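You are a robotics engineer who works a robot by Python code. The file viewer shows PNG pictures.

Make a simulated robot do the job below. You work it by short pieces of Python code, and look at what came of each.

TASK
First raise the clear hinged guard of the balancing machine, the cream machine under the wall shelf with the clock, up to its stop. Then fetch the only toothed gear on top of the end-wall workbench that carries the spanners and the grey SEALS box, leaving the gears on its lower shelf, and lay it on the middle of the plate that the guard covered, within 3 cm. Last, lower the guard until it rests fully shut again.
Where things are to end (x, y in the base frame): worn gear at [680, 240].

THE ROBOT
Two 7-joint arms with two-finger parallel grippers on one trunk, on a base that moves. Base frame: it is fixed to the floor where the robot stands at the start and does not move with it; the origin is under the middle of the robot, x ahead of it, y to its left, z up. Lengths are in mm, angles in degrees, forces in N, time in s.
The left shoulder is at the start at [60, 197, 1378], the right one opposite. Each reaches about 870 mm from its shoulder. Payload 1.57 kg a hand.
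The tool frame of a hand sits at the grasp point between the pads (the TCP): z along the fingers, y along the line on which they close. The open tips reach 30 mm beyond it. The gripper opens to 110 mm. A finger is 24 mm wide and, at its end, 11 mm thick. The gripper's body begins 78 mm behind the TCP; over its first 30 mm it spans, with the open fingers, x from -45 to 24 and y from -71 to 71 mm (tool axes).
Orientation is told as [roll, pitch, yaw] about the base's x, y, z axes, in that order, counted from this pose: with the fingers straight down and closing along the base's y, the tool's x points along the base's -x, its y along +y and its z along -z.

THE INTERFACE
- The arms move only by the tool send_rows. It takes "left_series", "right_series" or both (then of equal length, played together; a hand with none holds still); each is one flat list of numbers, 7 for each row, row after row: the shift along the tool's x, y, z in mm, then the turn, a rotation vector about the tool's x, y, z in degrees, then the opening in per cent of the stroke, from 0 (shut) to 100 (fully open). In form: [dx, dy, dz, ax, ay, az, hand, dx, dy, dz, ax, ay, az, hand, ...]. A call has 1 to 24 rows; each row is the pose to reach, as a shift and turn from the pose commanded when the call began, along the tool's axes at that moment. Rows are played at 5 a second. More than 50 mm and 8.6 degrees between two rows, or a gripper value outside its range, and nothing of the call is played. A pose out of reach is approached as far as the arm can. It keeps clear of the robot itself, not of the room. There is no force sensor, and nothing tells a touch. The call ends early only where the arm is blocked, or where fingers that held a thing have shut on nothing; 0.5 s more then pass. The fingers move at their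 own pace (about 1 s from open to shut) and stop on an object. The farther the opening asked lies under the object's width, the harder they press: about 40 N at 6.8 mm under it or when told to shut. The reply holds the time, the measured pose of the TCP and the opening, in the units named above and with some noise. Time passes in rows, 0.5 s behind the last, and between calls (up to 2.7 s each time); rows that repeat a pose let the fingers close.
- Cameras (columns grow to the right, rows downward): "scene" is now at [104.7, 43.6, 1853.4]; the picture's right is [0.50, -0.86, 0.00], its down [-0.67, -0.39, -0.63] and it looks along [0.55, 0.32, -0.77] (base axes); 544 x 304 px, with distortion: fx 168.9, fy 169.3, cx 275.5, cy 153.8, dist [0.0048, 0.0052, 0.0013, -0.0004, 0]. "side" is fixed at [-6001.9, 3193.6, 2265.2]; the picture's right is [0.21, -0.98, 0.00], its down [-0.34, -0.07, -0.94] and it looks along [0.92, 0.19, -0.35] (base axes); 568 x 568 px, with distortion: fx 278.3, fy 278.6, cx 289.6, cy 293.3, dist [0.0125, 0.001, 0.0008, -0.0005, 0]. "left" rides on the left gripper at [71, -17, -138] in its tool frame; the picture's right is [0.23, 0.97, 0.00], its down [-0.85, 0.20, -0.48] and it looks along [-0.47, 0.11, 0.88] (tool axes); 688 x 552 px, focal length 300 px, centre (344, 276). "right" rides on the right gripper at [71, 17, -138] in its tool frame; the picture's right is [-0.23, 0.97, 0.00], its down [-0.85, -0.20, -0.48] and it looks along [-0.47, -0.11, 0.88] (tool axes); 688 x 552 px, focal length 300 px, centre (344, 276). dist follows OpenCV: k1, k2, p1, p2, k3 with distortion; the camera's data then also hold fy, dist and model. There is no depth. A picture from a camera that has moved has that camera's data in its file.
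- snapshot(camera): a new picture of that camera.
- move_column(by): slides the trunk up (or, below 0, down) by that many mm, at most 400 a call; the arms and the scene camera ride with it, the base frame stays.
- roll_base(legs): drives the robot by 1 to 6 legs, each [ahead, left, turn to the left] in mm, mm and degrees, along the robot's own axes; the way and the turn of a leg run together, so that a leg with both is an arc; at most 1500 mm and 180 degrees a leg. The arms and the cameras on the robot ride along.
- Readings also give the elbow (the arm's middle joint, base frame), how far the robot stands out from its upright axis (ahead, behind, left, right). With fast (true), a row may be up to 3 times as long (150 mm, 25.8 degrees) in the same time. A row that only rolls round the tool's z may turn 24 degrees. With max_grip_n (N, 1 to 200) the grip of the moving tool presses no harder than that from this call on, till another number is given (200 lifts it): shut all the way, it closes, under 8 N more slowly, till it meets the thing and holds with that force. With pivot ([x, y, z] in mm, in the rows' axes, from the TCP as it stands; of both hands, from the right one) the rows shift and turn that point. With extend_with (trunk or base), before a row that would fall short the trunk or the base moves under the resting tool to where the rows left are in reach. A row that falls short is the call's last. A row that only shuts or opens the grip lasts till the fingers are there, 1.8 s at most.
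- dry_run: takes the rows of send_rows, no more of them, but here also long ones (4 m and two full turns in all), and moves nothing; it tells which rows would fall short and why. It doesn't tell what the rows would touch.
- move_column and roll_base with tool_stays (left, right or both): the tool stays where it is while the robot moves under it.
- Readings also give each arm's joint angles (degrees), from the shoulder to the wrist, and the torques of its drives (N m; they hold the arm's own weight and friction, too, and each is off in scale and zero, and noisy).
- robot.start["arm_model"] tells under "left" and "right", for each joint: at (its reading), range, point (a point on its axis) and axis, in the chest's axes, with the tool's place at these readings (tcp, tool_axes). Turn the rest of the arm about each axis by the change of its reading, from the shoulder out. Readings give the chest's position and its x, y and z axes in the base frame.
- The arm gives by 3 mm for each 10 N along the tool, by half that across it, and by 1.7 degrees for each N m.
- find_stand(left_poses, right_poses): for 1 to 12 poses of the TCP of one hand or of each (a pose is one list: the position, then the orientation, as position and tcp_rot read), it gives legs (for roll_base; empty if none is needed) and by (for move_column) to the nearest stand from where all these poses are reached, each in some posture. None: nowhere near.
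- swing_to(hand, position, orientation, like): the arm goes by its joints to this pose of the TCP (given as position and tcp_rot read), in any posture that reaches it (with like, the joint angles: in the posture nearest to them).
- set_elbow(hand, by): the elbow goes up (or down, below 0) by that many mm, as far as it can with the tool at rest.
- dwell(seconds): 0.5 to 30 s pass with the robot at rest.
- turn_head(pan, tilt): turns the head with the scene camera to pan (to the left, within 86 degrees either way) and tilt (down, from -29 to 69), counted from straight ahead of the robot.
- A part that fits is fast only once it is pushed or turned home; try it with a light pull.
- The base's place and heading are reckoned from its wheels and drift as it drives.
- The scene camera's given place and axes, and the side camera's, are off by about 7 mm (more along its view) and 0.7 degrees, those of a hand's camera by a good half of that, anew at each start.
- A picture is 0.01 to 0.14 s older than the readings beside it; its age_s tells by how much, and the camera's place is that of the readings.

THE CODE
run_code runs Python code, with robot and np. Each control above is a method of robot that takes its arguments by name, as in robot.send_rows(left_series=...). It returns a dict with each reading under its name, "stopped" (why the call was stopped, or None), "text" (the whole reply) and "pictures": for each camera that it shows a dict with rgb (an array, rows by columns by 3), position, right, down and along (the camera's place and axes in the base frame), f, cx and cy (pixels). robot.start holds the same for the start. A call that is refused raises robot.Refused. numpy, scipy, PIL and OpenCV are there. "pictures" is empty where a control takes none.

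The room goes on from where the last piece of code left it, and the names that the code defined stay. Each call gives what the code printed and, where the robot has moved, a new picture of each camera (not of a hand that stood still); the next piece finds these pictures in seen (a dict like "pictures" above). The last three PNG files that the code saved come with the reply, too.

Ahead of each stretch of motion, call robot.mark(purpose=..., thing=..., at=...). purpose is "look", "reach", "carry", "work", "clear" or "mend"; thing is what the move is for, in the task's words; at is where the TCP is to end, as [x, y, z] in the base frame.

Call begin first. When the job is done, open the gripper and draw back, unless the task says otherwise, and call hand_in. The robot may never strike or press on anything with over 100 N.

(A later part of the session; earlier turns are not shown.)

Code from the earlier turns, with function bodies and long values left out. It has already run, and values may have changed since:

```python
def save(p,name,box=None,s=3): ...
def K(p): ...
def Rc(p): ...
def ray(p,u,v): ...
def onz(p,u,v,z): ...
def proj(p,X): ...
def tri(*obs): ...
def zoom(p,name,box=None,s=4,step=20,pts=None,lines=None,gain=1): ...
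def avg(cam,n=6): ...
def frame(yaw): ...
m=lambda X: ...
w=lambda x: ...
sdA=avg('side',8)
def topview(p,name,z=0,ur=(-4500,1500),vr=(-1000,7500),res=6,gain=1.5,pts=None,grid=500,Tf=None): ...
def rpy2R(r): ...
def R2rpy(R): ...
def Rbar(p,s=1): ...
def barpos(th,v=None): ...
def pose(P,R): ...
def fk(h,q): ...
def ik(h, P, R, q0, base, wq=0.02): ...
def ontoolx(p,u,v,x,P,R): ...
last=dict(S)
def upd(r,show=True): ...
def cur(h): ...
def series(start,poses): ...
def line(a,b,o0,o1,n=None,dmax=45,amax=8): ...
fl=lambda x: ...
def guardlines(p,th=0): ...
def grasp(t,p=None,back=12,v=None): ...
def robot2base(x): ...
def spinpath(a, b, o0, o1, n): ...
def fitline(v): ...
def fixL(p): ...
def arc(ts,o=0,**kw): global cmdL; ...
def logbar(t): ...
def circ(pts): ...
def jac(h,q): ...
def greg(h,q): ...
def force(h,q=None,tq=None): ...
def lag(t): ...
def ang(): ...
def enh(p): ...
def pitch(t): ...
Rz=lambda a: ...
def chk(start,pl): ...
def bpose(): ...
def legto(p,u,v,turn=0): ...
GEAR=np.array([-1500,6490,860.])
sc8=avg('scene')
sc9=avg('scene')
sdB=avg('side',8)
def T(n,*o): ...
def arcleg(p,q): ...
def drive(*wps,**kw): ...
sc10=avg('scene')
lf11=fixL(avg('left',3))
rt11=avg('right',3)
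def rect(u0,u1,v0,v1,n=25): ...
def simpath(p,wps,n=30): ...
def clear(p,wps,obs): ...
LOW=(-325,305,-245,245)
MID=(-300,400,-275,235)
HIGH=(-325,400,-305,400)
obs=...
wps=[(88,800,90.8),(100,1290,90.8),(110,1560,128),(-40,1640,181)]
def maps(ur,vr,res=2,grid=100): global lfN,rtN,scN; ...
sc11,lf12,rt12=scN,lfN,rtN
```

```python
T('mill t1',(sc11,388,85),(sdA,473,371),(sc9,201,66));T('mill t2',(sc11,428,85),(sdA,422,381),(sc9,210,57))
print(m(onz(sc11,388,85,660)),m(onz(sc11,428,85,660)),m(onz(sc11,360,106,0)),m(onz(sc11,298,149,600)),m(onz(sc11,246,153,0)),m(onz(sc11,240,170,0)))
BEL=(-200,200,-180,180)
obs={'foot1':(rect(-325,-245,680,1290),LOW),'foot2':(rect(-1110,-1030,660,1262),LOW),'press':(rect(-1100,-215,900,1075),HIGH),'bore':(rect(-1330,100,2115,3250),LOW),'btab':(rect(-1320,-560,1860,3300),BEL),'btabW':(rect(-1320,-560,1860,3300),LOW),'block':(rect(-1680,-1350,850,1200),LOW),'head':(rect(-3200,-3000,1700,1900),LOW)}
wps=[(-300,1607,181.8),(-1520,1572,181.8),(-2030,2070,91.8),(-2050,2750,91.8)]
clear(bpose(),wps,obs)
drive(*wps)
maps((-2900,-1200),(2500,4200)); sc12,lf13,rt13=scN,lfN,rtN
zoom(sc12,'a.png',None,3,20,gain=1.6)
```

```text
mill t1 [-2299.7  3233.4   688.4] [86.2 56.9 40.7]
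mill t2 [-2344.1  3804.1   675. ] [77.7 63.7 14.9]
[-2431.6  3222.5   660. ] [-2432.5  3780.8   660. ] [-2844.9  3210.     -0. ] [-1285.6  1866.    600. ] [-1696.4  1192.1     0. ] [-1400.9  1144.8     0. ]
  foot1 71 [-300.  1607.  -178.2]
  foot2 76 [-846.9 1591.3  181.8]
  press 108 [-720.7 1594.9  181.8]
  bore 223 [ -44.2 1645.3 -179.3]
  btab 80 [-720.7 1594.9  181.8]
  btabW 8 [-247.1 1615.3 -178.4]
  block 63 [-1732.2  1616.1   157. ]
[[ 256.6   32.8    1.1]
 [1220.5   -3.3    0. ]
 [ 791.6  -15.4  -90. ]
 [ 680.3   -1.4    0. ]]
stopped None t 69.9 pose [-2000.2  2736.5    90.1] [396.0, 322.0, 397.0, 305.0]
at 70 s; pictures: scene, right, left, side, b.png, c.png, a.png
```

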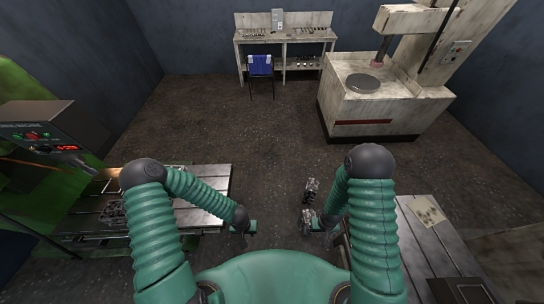

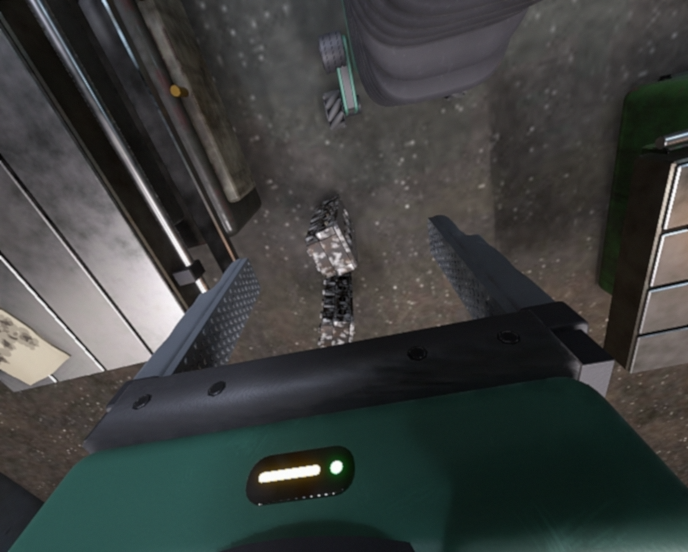

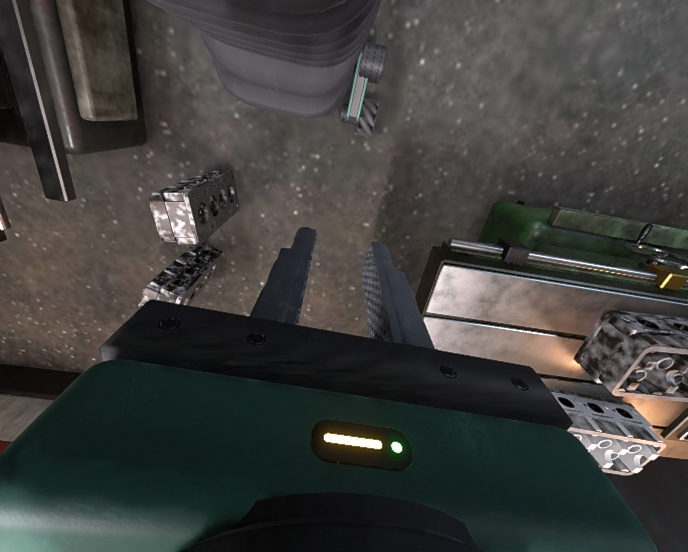

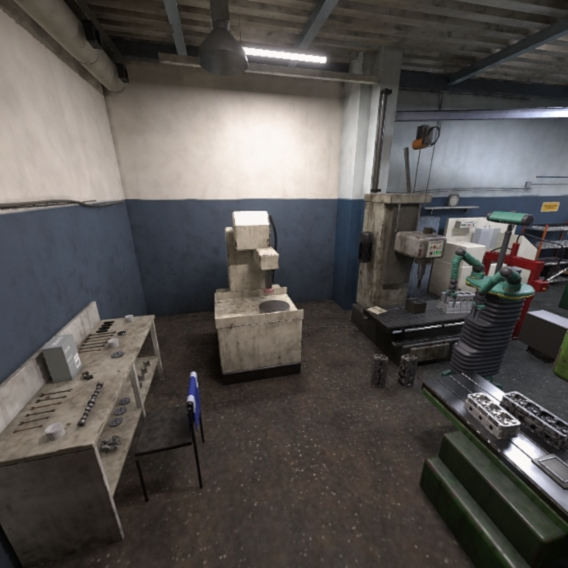

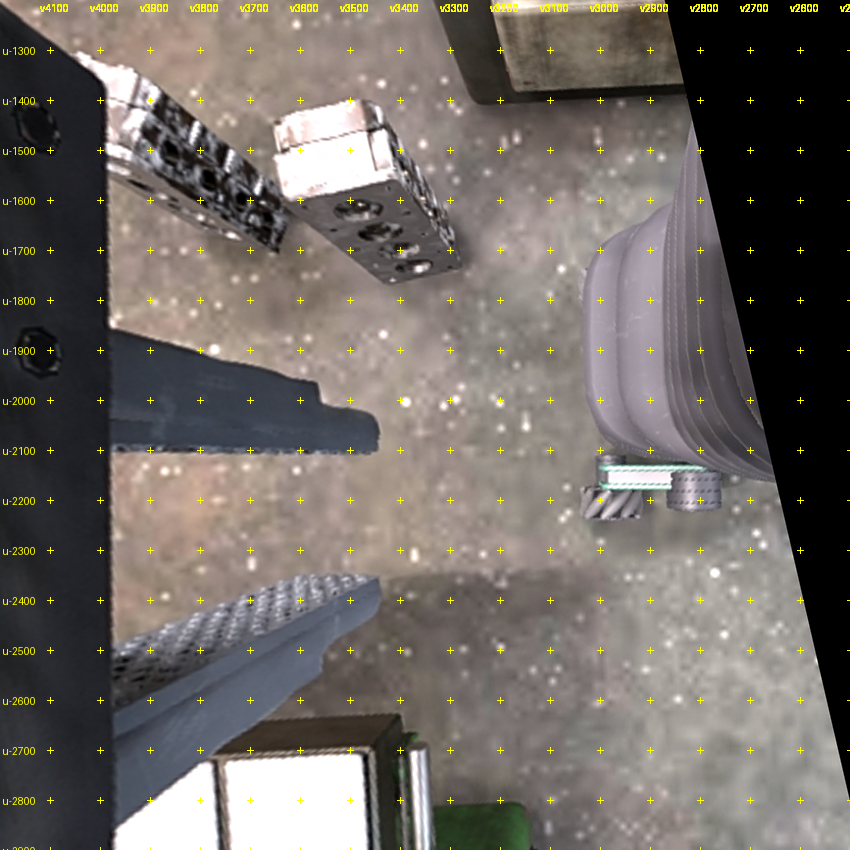

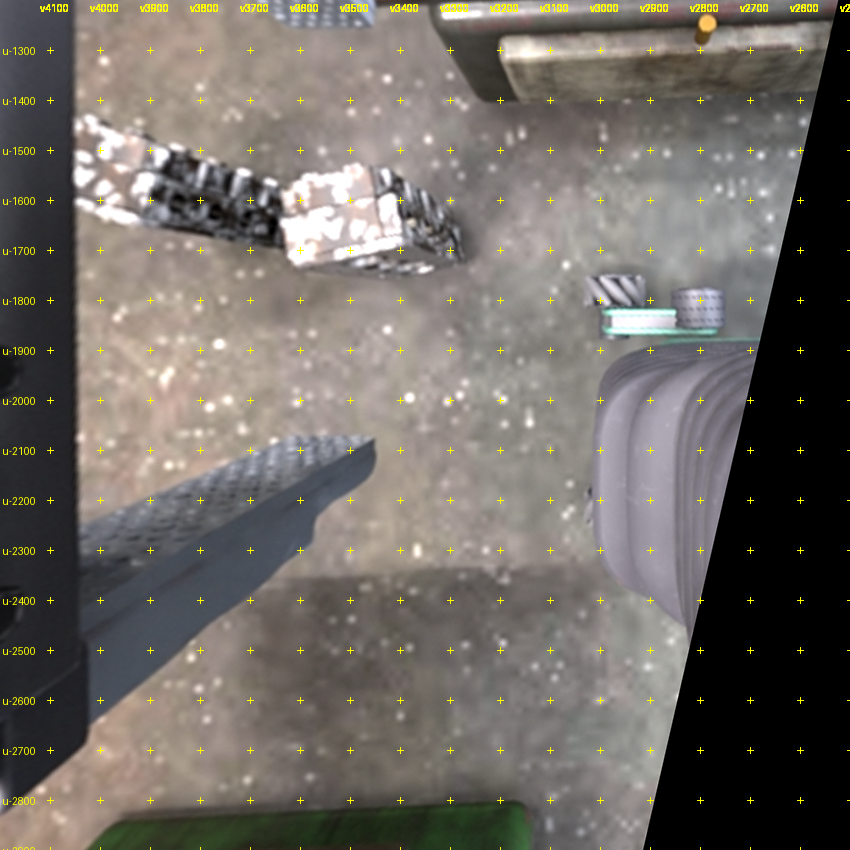

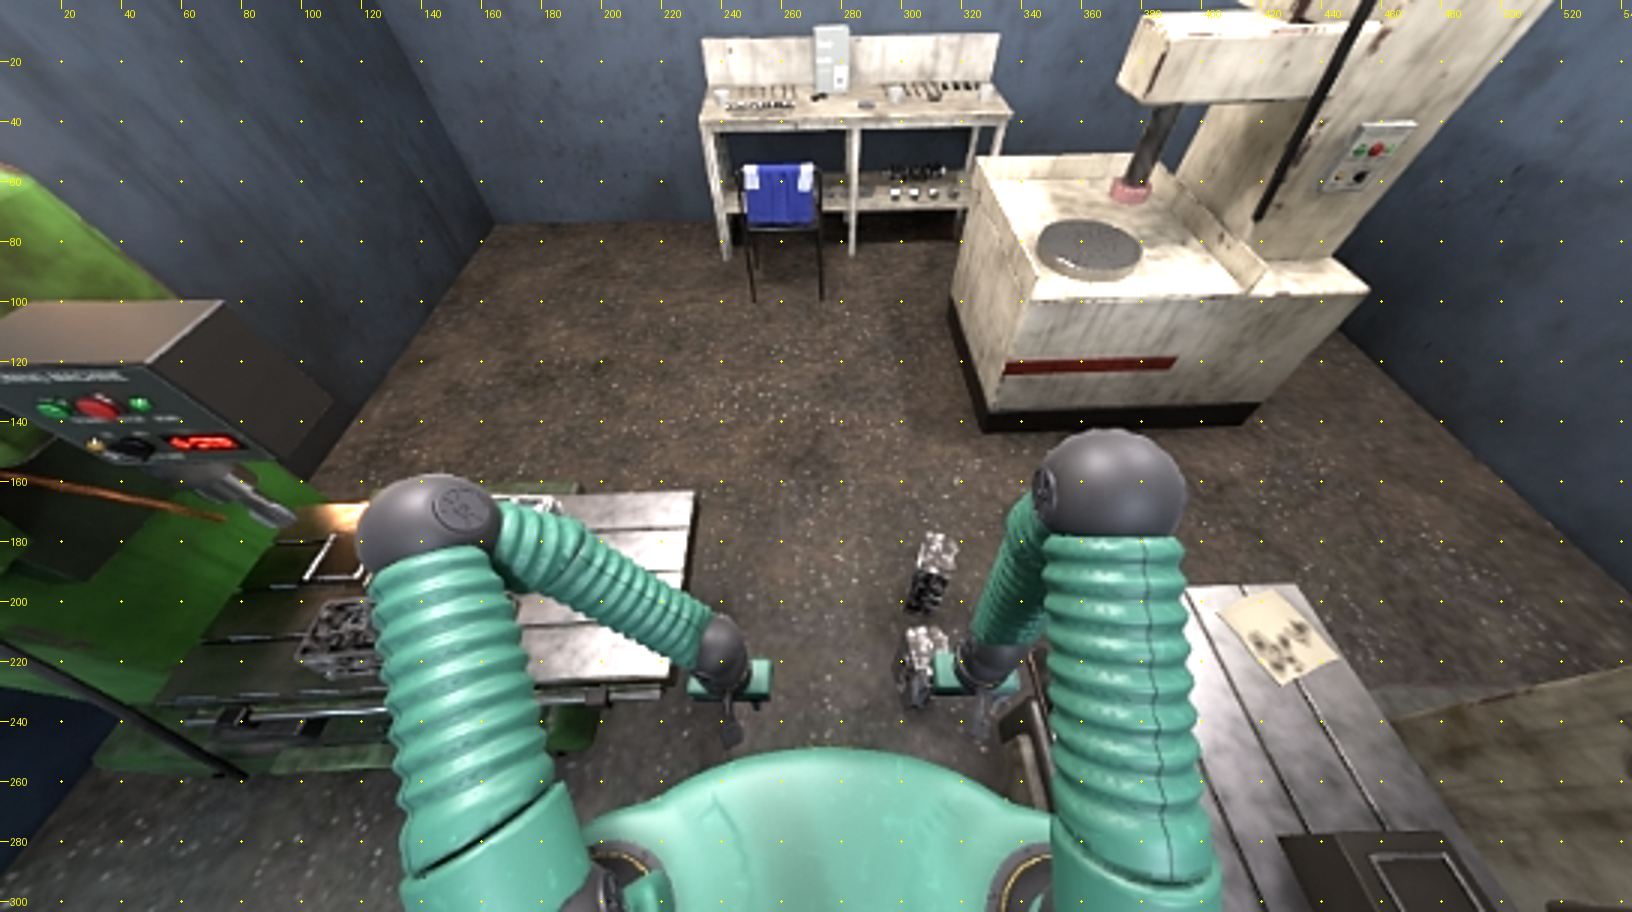

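```python
T('table near',(lf13,441,263),(rt13,678,164),(sc12,222.5,225.5))
print('table far',m(onz(sc12,231,163.5,680)))
for nm,q in dict(chairR=(273.5,100),chairL=(250.5,100),legM=(283.5,84.5),legL=(241.5,86),grN=(326.5,144),grF=(315.5,105),grN2=(414,141.5),wallL=(163,74),wallR=(238,74)).items(): print(nm,m(onz(sc12,*q,0)))
print('gear',m(onz(sc12,288.3,34.3,860)),'bench front',m(onz(sc12,233,38.5,860)),m(onz(sc12,337,37,860)))
obs={'head1':(rect(-1765,-1630,3270,3440),LOW),'head2':(rect(-1710,-1580,3610,3780),LOW),'mill':(rect(-3300,-2390,3130,3760),LOW),'chair':(rect(-2480,-2000,5700,6180),LOW),'grind':(rect(-1210,0,4550,5600),MID)}
wps=[(-2090,2950,91.5),(-2105,3850,91.5),(-1760,4950,75),(-1620,5400,91.5)]
clear(bpose(),wps,obs)
```

```text
table near [-2384.7  3201.2   676.6] [4.  1.8 4.3]
table far [-2410.4  3737.    680. ]
chairR [-2043.9  5711.8     0. ]
chairL [-2493.8  5710.5     0. ]
legM [-1832.8  6275.7     0. ]
legL [-2732.8  6213.1     0. ]
grN [-1216.3  4573.1     0. ]
grF [-1244.8  5554.1     0. ]
grN2 [ 150.2 4629.2   -0. ]
wallL [-4604.8  6709.8     0. ]
wallR [-2878.  6725.     0.]
gear [-1771.7  6478.9   860. ] bench front [-2750.5  6266.9   860. ] [-911.8 6342.2  860. ]
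  head1 82 [-2100.3  3570.7    91.5]
  head2 111 [-2051.   4123.9    87.5]
  mill 39 [-2098.8  3477.6    91.5]
  chair 127 [-1620.   5400.     91.5]
  grind 127 [-1620.   5400.     91.5]
at 70 s; pictures: none, as the robot has not moved
```

```python
GEAR=np.array([-1770,6480,860.])
robot.mark(purpose='reach',thing='toothed gear on the workbench',at=fl(w(GEAR)))
wps=[(-2082,2950,91.5),(-2100,3850,91.5),(-1780,4900,78),(-1650,5330,92)]
clear(bpose(),wps,obs)
drive(*wps)
maps((-2600,-900),(5100,6700)); sc13,lf14,rt14=scN,lfN,rtN
zoom(sc13,'a.png',(130,0,430,200),5,10,gain=1.4)
```

```text
head1 76 [-2094.4  3570.7    91.5]
  head2 100 [-2036.6  4146.8    87.8]
  mill 45 [-2092.6  3477.6    91.5]
  chair 120 [-1650.  5330.    92.]
  grind 155 [-1650.  5330.    92.]
[[ 214.6   78.8    1.4]
 [ 900.2   -5.6    0. ]
 [1077.4 -223.1  -13.5]
 [ 440.8  -92.3   14. ]]
stopped None t 84.1 pose [-1615.2  5321.2    90.5] [396.0, 329.0, 397.0, 289.0]
at 84 s; pictures: scene, right, left, side, b.png, c.png, a.png
```

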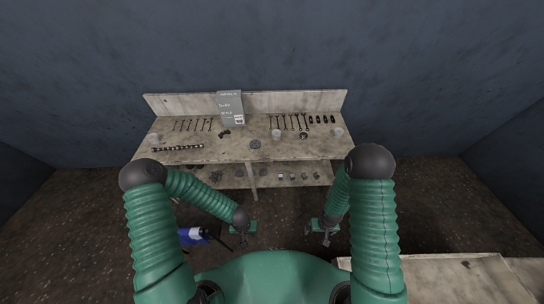

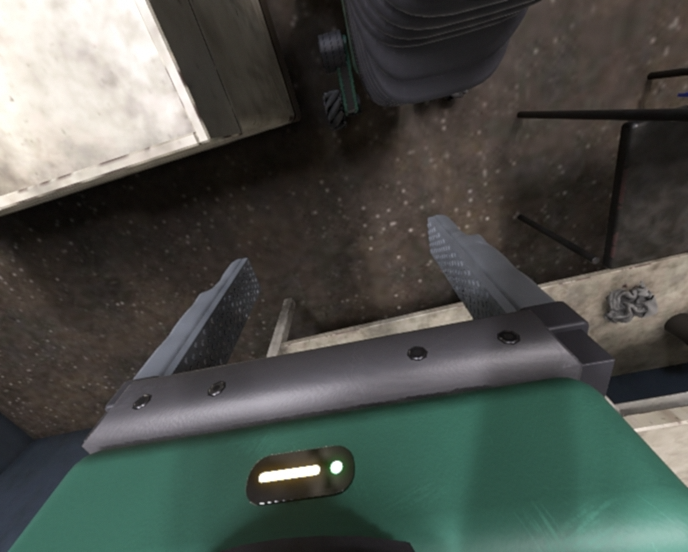

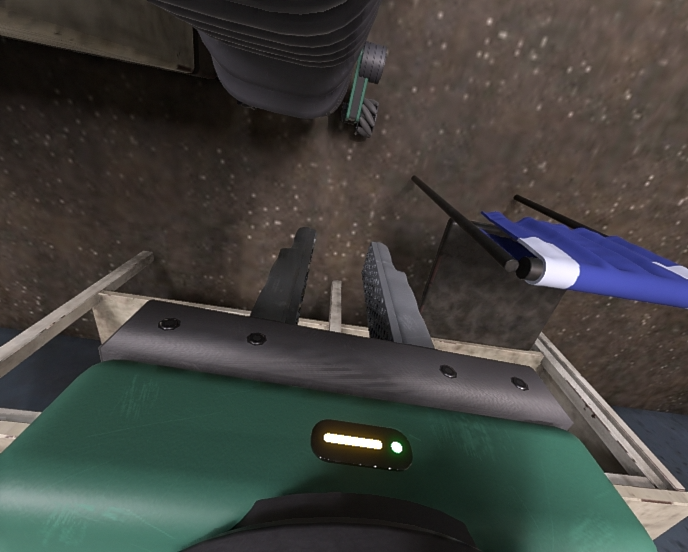

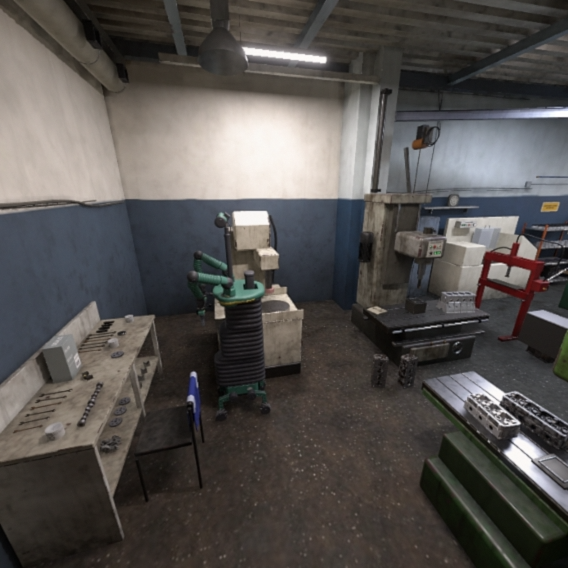

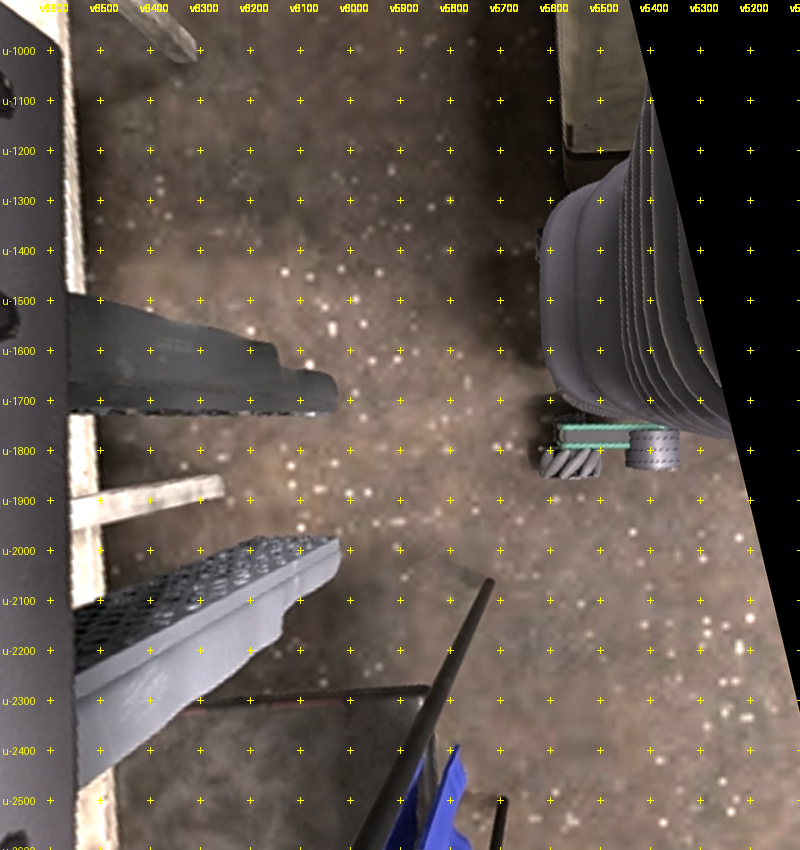

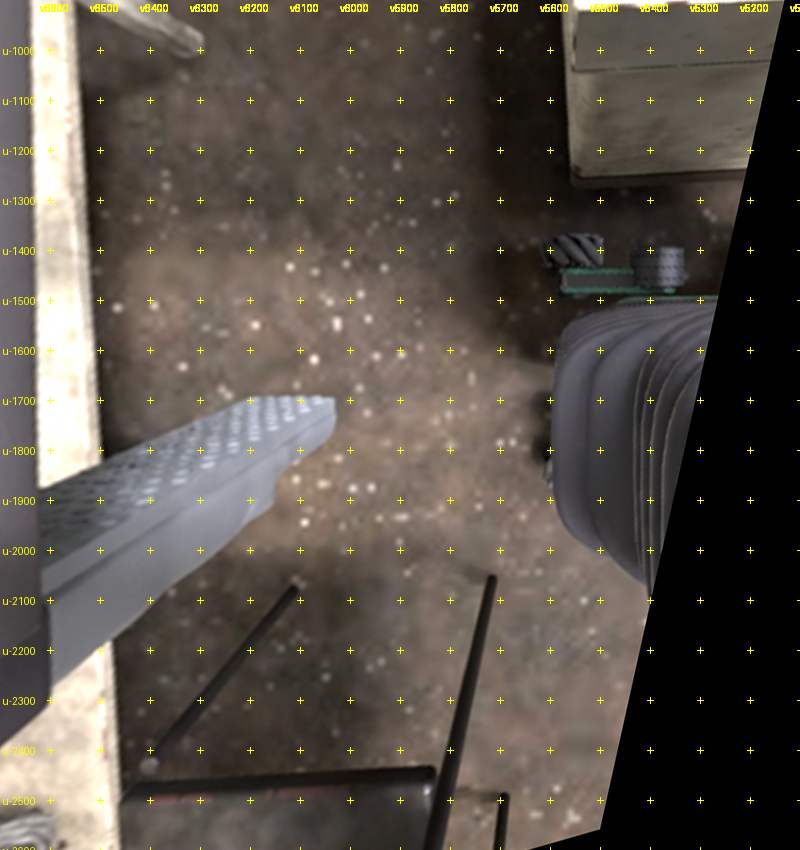

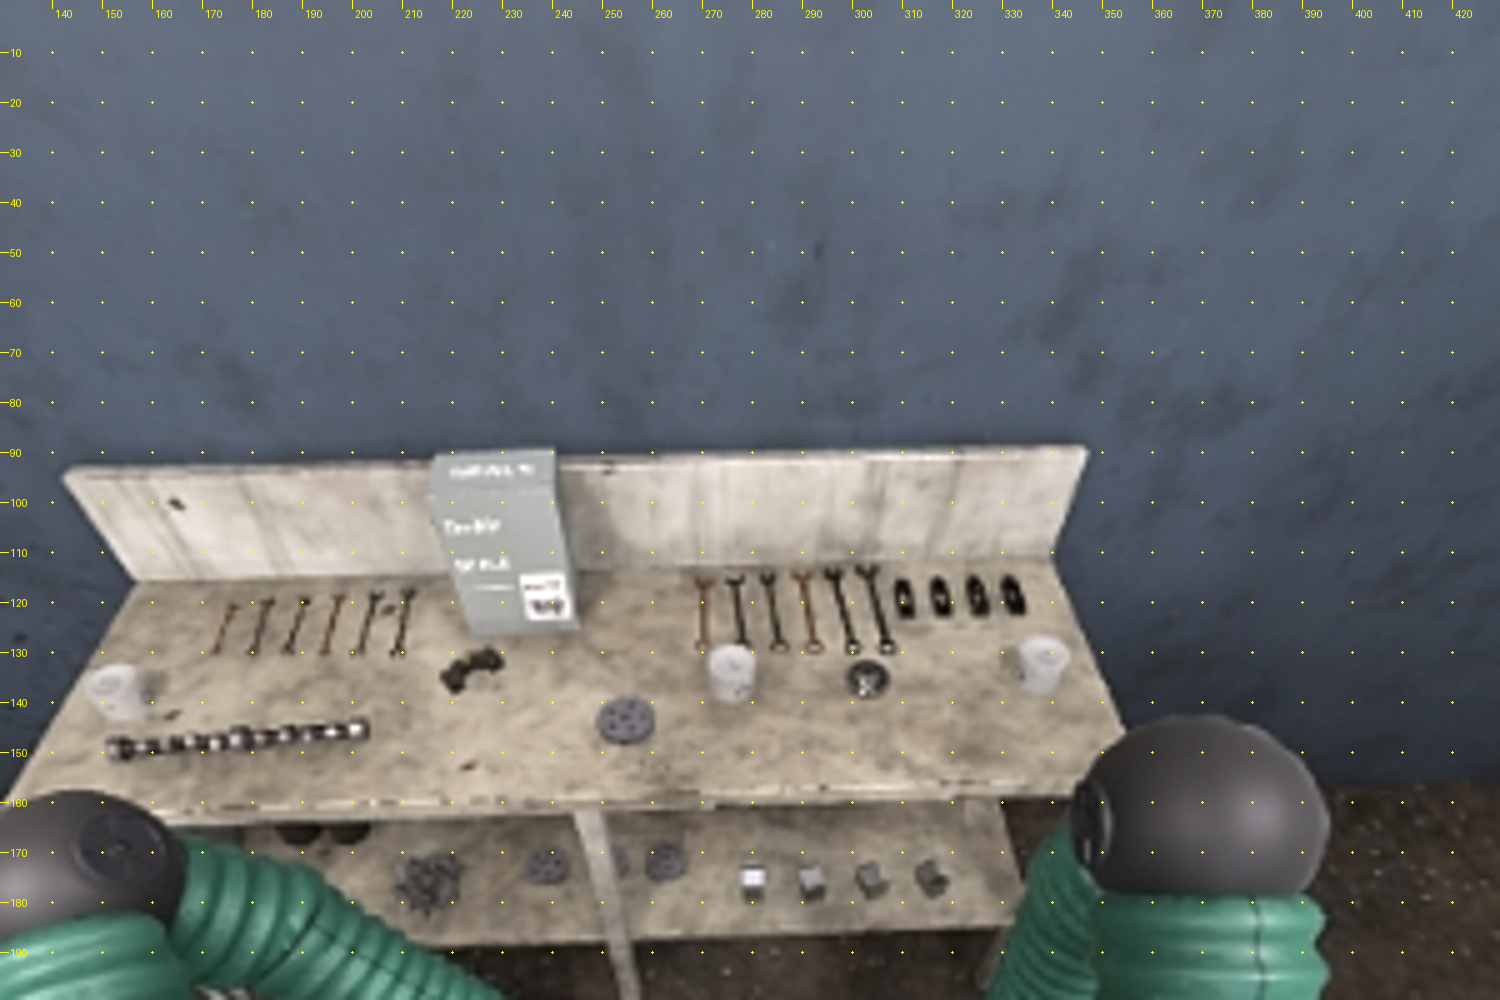

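```python
T('gear',(sc13,254.7,143.3),(sc12,288.3,34.3))
for z in(840,860,880): print(z,m(onz(sc13,254.7,143.3,z)),m(onz(sc13,249,143.5,z))-m(onz(sc13,260.5,143.3,z)),m(onz(sc13,247,159.5,z)),m(onz(sc13,340,156.5,z)))
drive((-1650,5880,92.5))
maps((-2600,-900),(5600,6900)); sc14,lf15,rt15=scN,lfN,rtN
zoom(sc14,'a.png',(160,100,380,260),6,10,gain=1.3)
```

```text
gear [-1788.9  6371.6   896.3] [11. 11.]
840 [-1809.5  6425.7   840. ] [-101.4   -3.3    0. ] [-1857.6  6248.8   840. ] [-1088.3  6286.9   840. ]
860 [-1806.1  6408.1   860. ] [-99.6  -3.2   0. ] [-1853.3  6234.3   860. ] [-1097.7  6271.8   860. ]
880 [-1802.7  6390.5   880. ] [-97.8  -3.1   0. ] [-1849.   6219.9   880. ] [-1107.1  6256.6   880. ]
[[559.5  20.1   2. ]]
stopped None t 87.8 pose [-1650.6  5882.8    92.5] [396.0, 328.0, 397.0, 288.0]
at 88 s; pictures: scene, right, left, side, b.png, c.png, a.png
```

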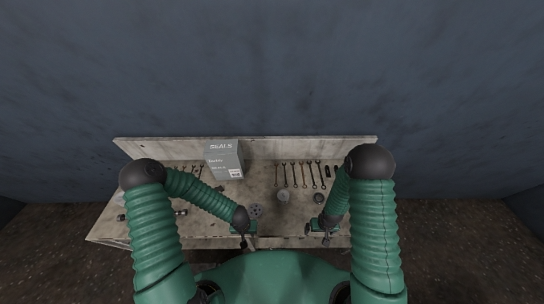

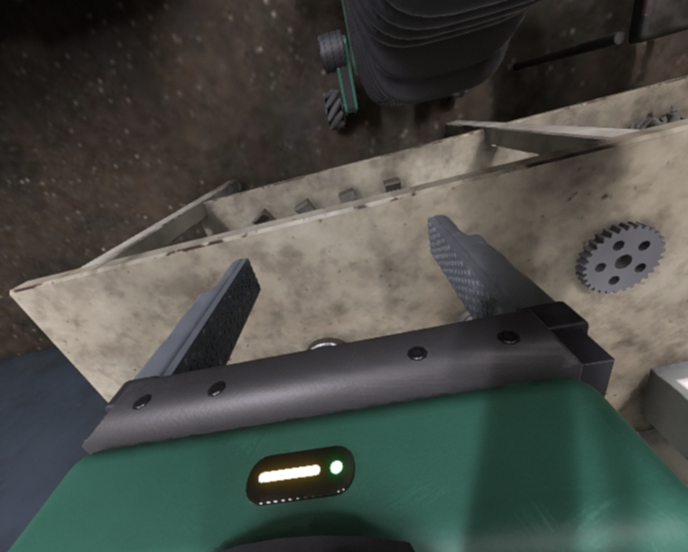

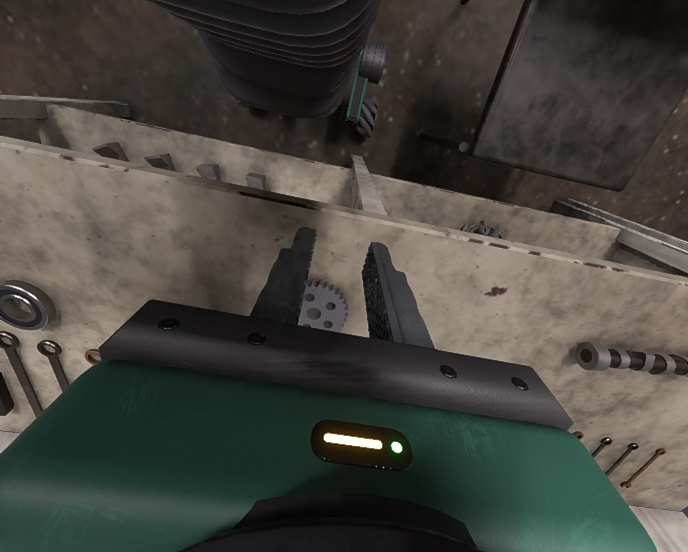

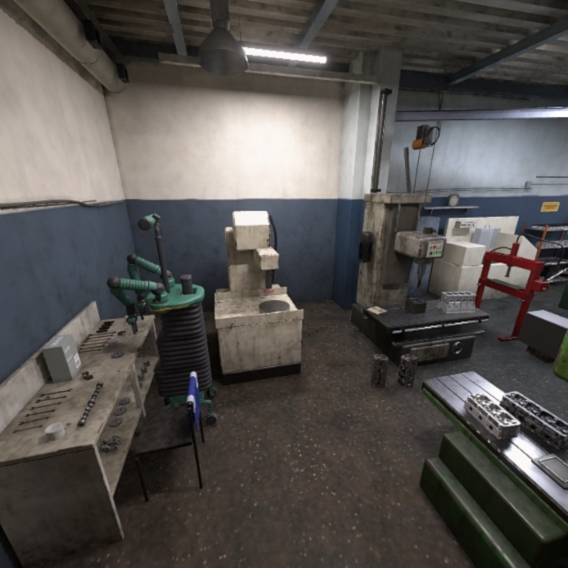

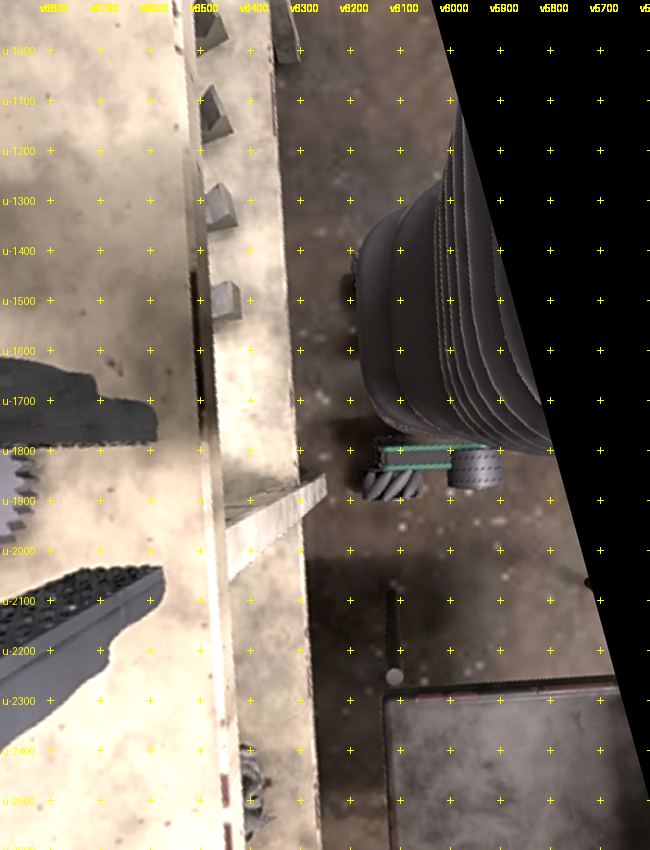

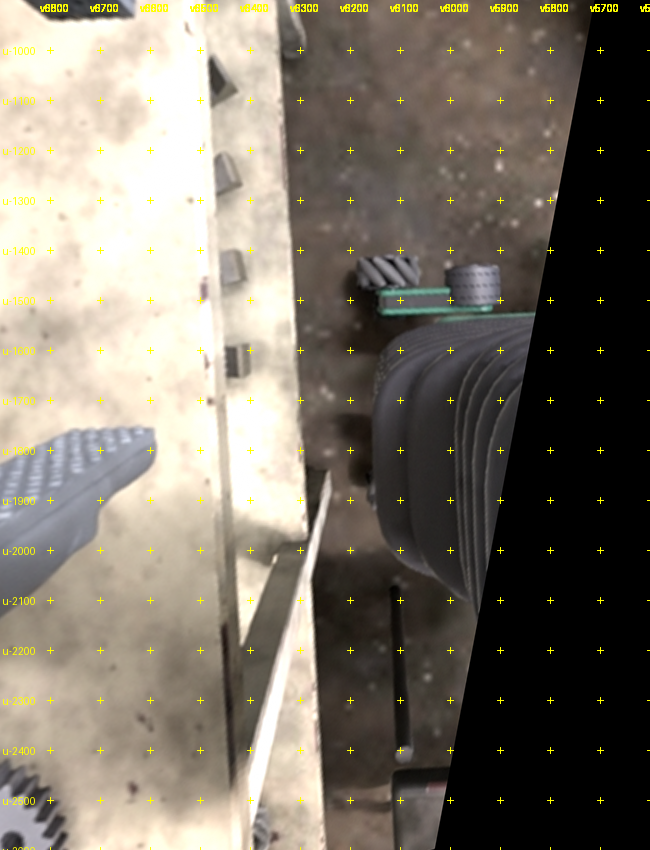

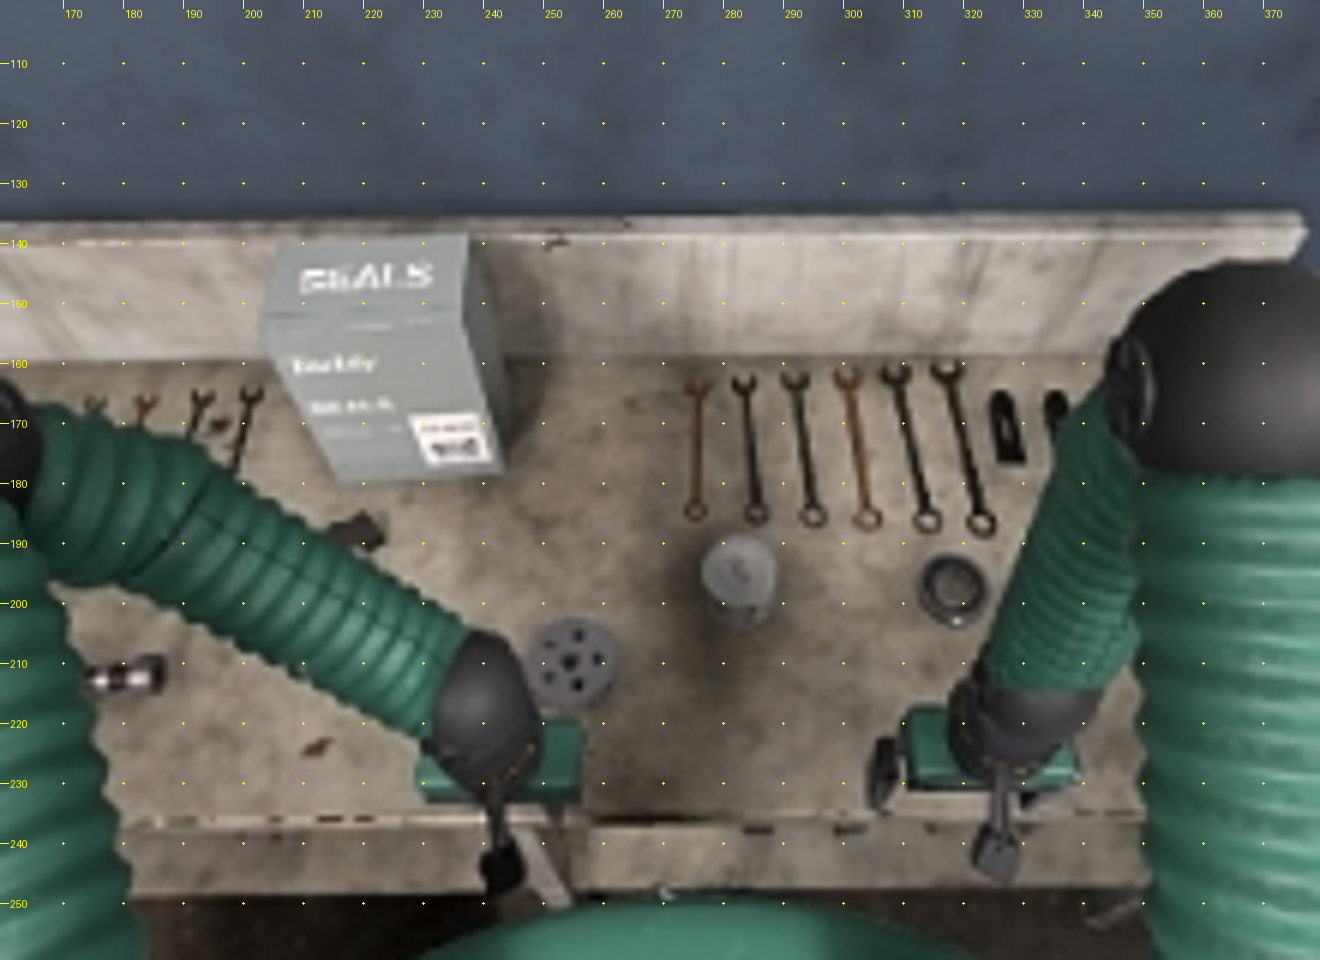

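```python
zoom(rt15,'a.png',(565,210,680,305),10,10,gain=1.5)
zoom(lf15,'b.png',(280,265,370,345),10,10,gain=1.5)
T('centre',(lf15,314.5,314),(rt15,623.5,261.5),(sc14,254.5,209.8))
T('centre',(lf15,314.5,314),(rt15,623.5,261.5))
T('stain',(lf15,495,291),(sc14,212,224))
X,_=tri((lf15,314.5,314),(rt15,623.5,261.5)); G=m(X)
topview(rt15,'c.png',z=G[2],ur=(G[0]-80,G[0]+80),vr=(G[1]-80,G[1]+80),res=0.2,grid=20)
```

```text
centre [-1809.9  6377.8   890.2] [3.4 0.9 3. ]
centre [-1812.8  6381.8   886.6] [1.1 1.1]
stain [-2063.   6284.8   868.1] [0.2 0.2]
at 88 s; pictures: a.png, b.png, c.png
```

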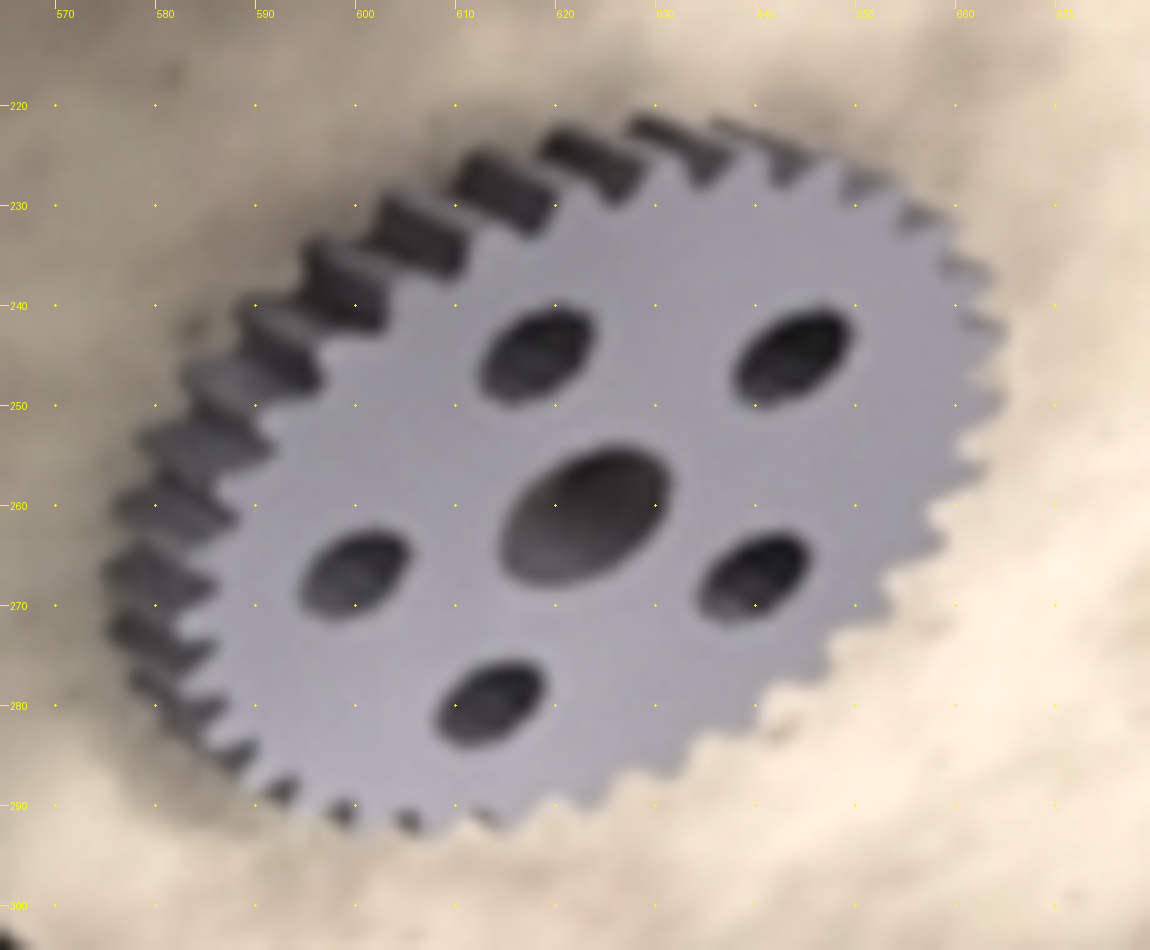

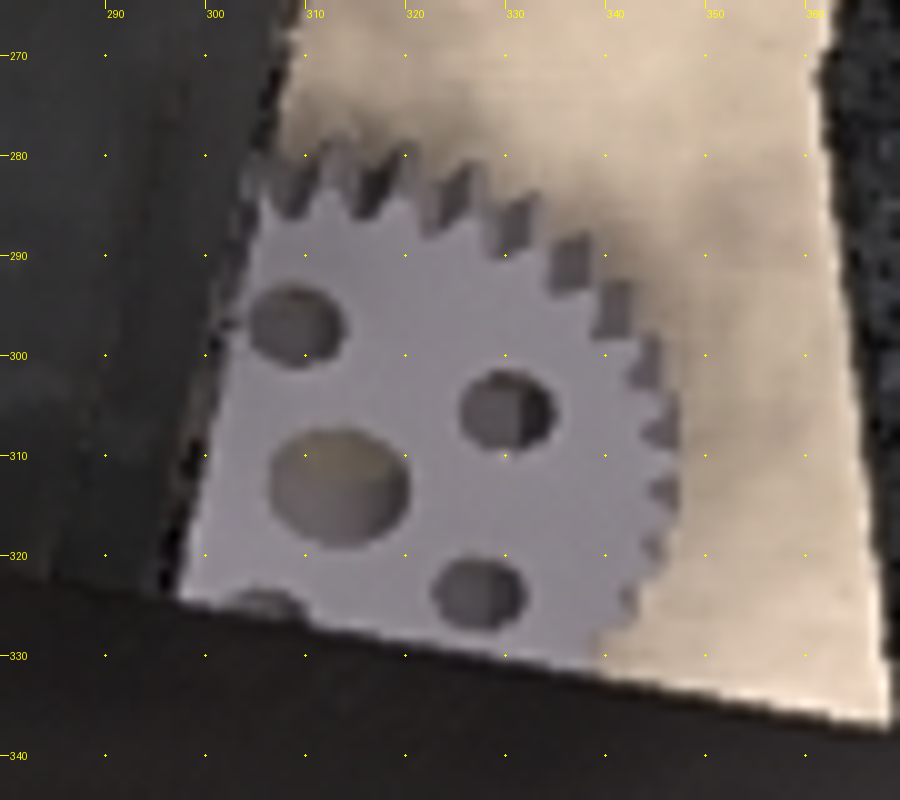

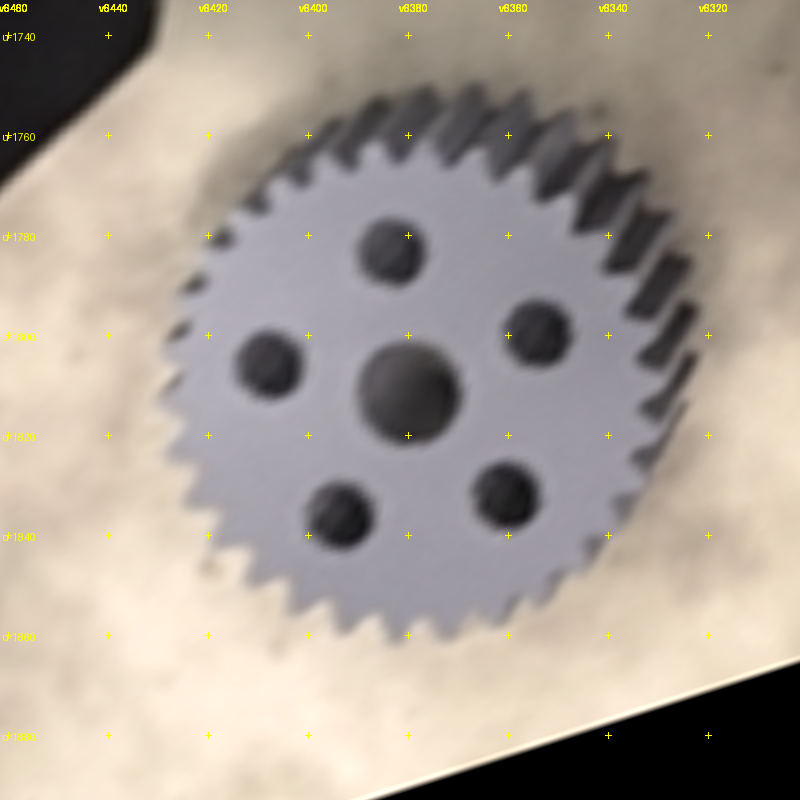

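```python
X,e=tri((lf15,313.5,313.3),(rt15,623,261)); G=m(X); print(G,e)
a=cur('left'); hd=last['robot x, y, heading'][2]
Rg=rpy2R([0,0,hd]); pre=(w([G[0],G[1],G[2]+30+28]),Rg)
n=8; pl=[]
for s in np.arange(1,n+1)/n:
    sh=1-(1-s)**1.7; sv=0.5-0.5*np.cos(np.pi*s)
    P=a[0]+(pre[0]-a[0])*np.array([sh,sh,sv]); pl.append((P,Rg,100))
chk(a,pl); d=robot.dry_run(left_series=series(a,pl))['text'];print(d)
if d.startswith('every'):
    robot.mark(purpose='reach',thing='toothed gear',at=fl(w([G[0],G[1],906])))
    r=upd(robot.send_rows(left_series=series(a,pl))); cmdL=pre
    lf16=fixL(avg('left',4)); rt16=avg('right',3)
    circ3=lambda c,r,z:[w([c[0]+r*np.cos(t),c[1]+r*np.sin(t),z]) for t in np.linspace(0,2*np.pi,50)]
    zoom(lf16,'a.png',(200,110,500,340),4,20,lines=[proj(lf16,circ3(G,50,G[2]))],gain=1.4)
```

```text
[-1811.1  6380.2   887.6] [1.0921920358563453, 1.0921920358569985]
max step 41.49172173097464 0.3743054840229787 8
every row is in reach
stopped: None t 90.4 base [-4046.4, 4578.1, 118.3] out [558.0, 328.0, 357.0, 288.0] trunk [-983.0, 7.0]
  left m [-1813.7  6380.6   945.7] [-0.1, -0.1, 118.5] open 109.8 q [19.5, 95.9, 38.3, 75.1, 98.9, -38.4, -125.6] tq [-0.09, -16.47, 7.0, -1.34, -0.01, -0.01, -0.01]
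  right m [-1465.   6212.4  1109.5] [-0.1, 0.1, 118.3] open 110.2 q [-0.4, 48.8, -1.3, 137.6, -7.8, -6.5, 7.3] tq [0.58, -10.59, -0.35, -0.82, -0.04, -0.11, 0.04]
at 90 s; pictures: scene, left, side, a.png
```

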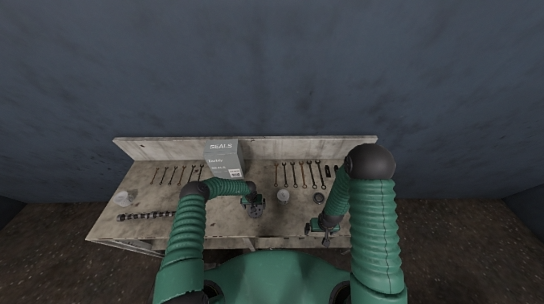

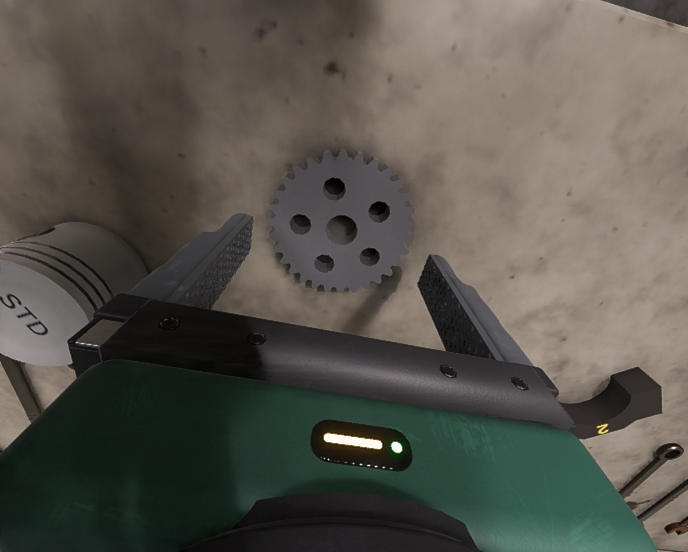

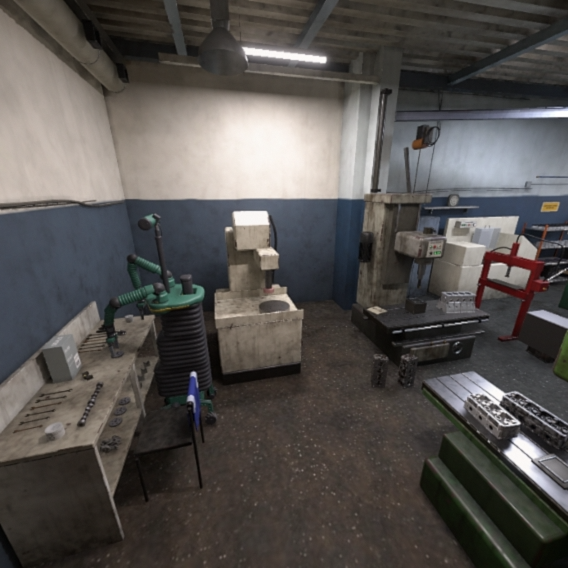

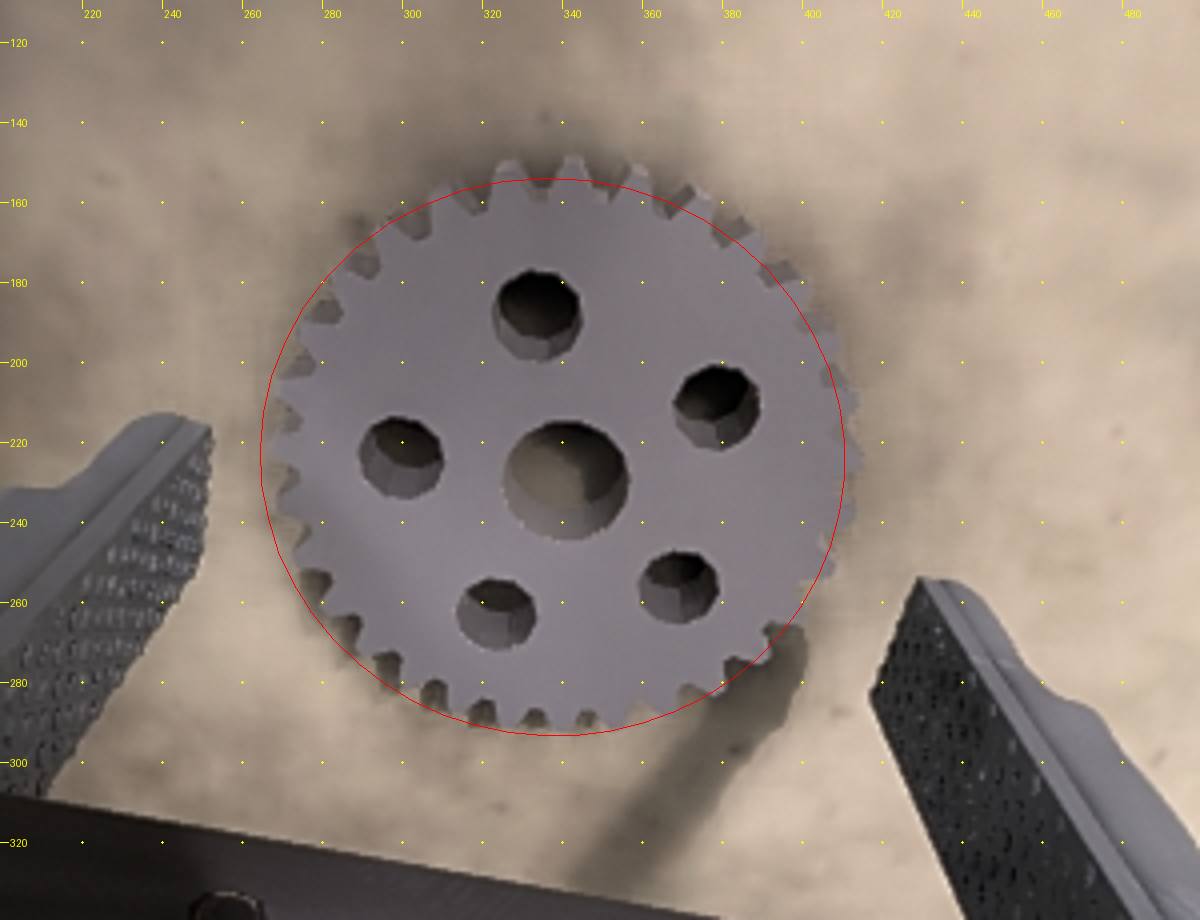

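```python
P,R=cur('left')
def ontoolz(p,u,v,z,P,R):
    o=R.T@(np.array(p['position'])-P);r=R.T@ray(p,u,v);return o+r*(z-o[2])/r[2]
for q in [(252.5,217),(249,252),(429,254),(417,283)]: print(ontoolz(lf16,*q,30,P,R))
T('c',(lf16,341,229.8),(lf15,313.5,313.3));T('c',(lf16,341,229.8),(rt15,623,261))
T('h',(lf16,378.7,211.5),(lf15,330.3,305.5));T('h',(lf16,333.7,188.5),(lf15,309,297))
for z in (886,888,890):
    X=onz(lf16,341,229.8,z); print(z,m(X),R.T@(X-P),np.linalg.norm(onz(lf16,267,222,z)-onz(lf16,415,224,z)))
Xt=onz(rt15,603.3,238,888); r_=ray(rt15,595.5,234); o=np.array(rt15['position']); k=np.linalg.norm((Xt-o)[:2])/np.linalg.norm(r_[:2]); print('tooth bottom',(o+k*r_)[2])
Xt=onz(lf16,340,244.3,888); r_=ray(lf16,340.5,237); o=np.array(lf16['position']); k=np.linalg.norm((Xt-o)[:2])/np.linalg.norm(r_[:2]); print('bore bottom',(o+k*r_)[2])
T('stain',(lf16,332,68),(rt15,568,199));T('stain',(lf16,265,29),(lf15,279,239))
```

```text
[  8.7 -54.   30. ]
[-14.  -54.2  30. ]
[ 9.7 53.3 30. ]
[-11.4  53.1  30. ]
c [-1811.3  6374.7   897.2] [0.7 0.7]
c [-1812.8  6379.8   885. ] [0.8 0.8]
h [-1831.5  6356.9   894.8] [0.7 0.7]
h [-1799.7  6351.    894.4] [1.1 1.1]
886 [-1813.   6378.7   886. ] [ 2.1 -0.6 59.7] 101.21928137635719
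888 [-1812.8  6378.    888. ] [ 2.8 -0.7 57.7] 100.19319459400236
890 [-1812.6  6377.3   890. ] [ 3.5 -0.9 55.7] 99.16710781164812
tooth bottom 874.2222782467466
bore bottom 874.025279248656
stain [-1774.   6294.5   825.2] [10.8 10.8]
stain [-1742.9  6283.3   877.7] [1. 1.]
at 90 s; pictures: none, as the robot has not moved
```

```python
r=upd(robot.send_rows(left_series=[2.5,-0.3,14,0,0,0,100, 3.7,-0.3,27,0,0,0,100, 3.7,-0.3,34,0,0,0,100, 3.7,-0.3,37.5,0,0,0,100, 3.7,-0.3,37.5,0,0,0,70],max_grip_n=50))
print(force('left'))
lf17=fixL(avg('left',4)); rt17=avg('right',4); graspP,graspR=cur('left')
zoom(lf17,'a.png',(200,110,500,360),4,20,gain=1.4); zoom(rt17,'b.png',(540,170,688,340),7,10,gain=1.5)
```

```text
stopped: None t 92.0 base [-4046.4, 4578.1, 118.3] out [555.0, 328.0, 346.0, 288.0] trunk [-983.0, 7.0]
  left m [-1812.1  6376.5   911.2] [0.1, -0.1, 118.5] open 97.8 q [17.8, 101.8, 38.0, 68.2, 98.7, -37.6, -127.9] tq [-1.04, -14.49, 5.04, -0.65, 0.0, 0.52, 0.05]
  right m [-1465.1  6212.   1108.9] [-0.1, 0.1, 118.3] open 110.2 q [-0.4, 48.9, -1.2, 137.5, -7.8, -6.4, 7.3] tq [0.76, -10.02, -0.83, -0.86, -0.05, -0.01, 0.01]
[ 2.4  0.7 -7.5]
at 92 s; pictures: scene, left, side, a.png, b.png
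```

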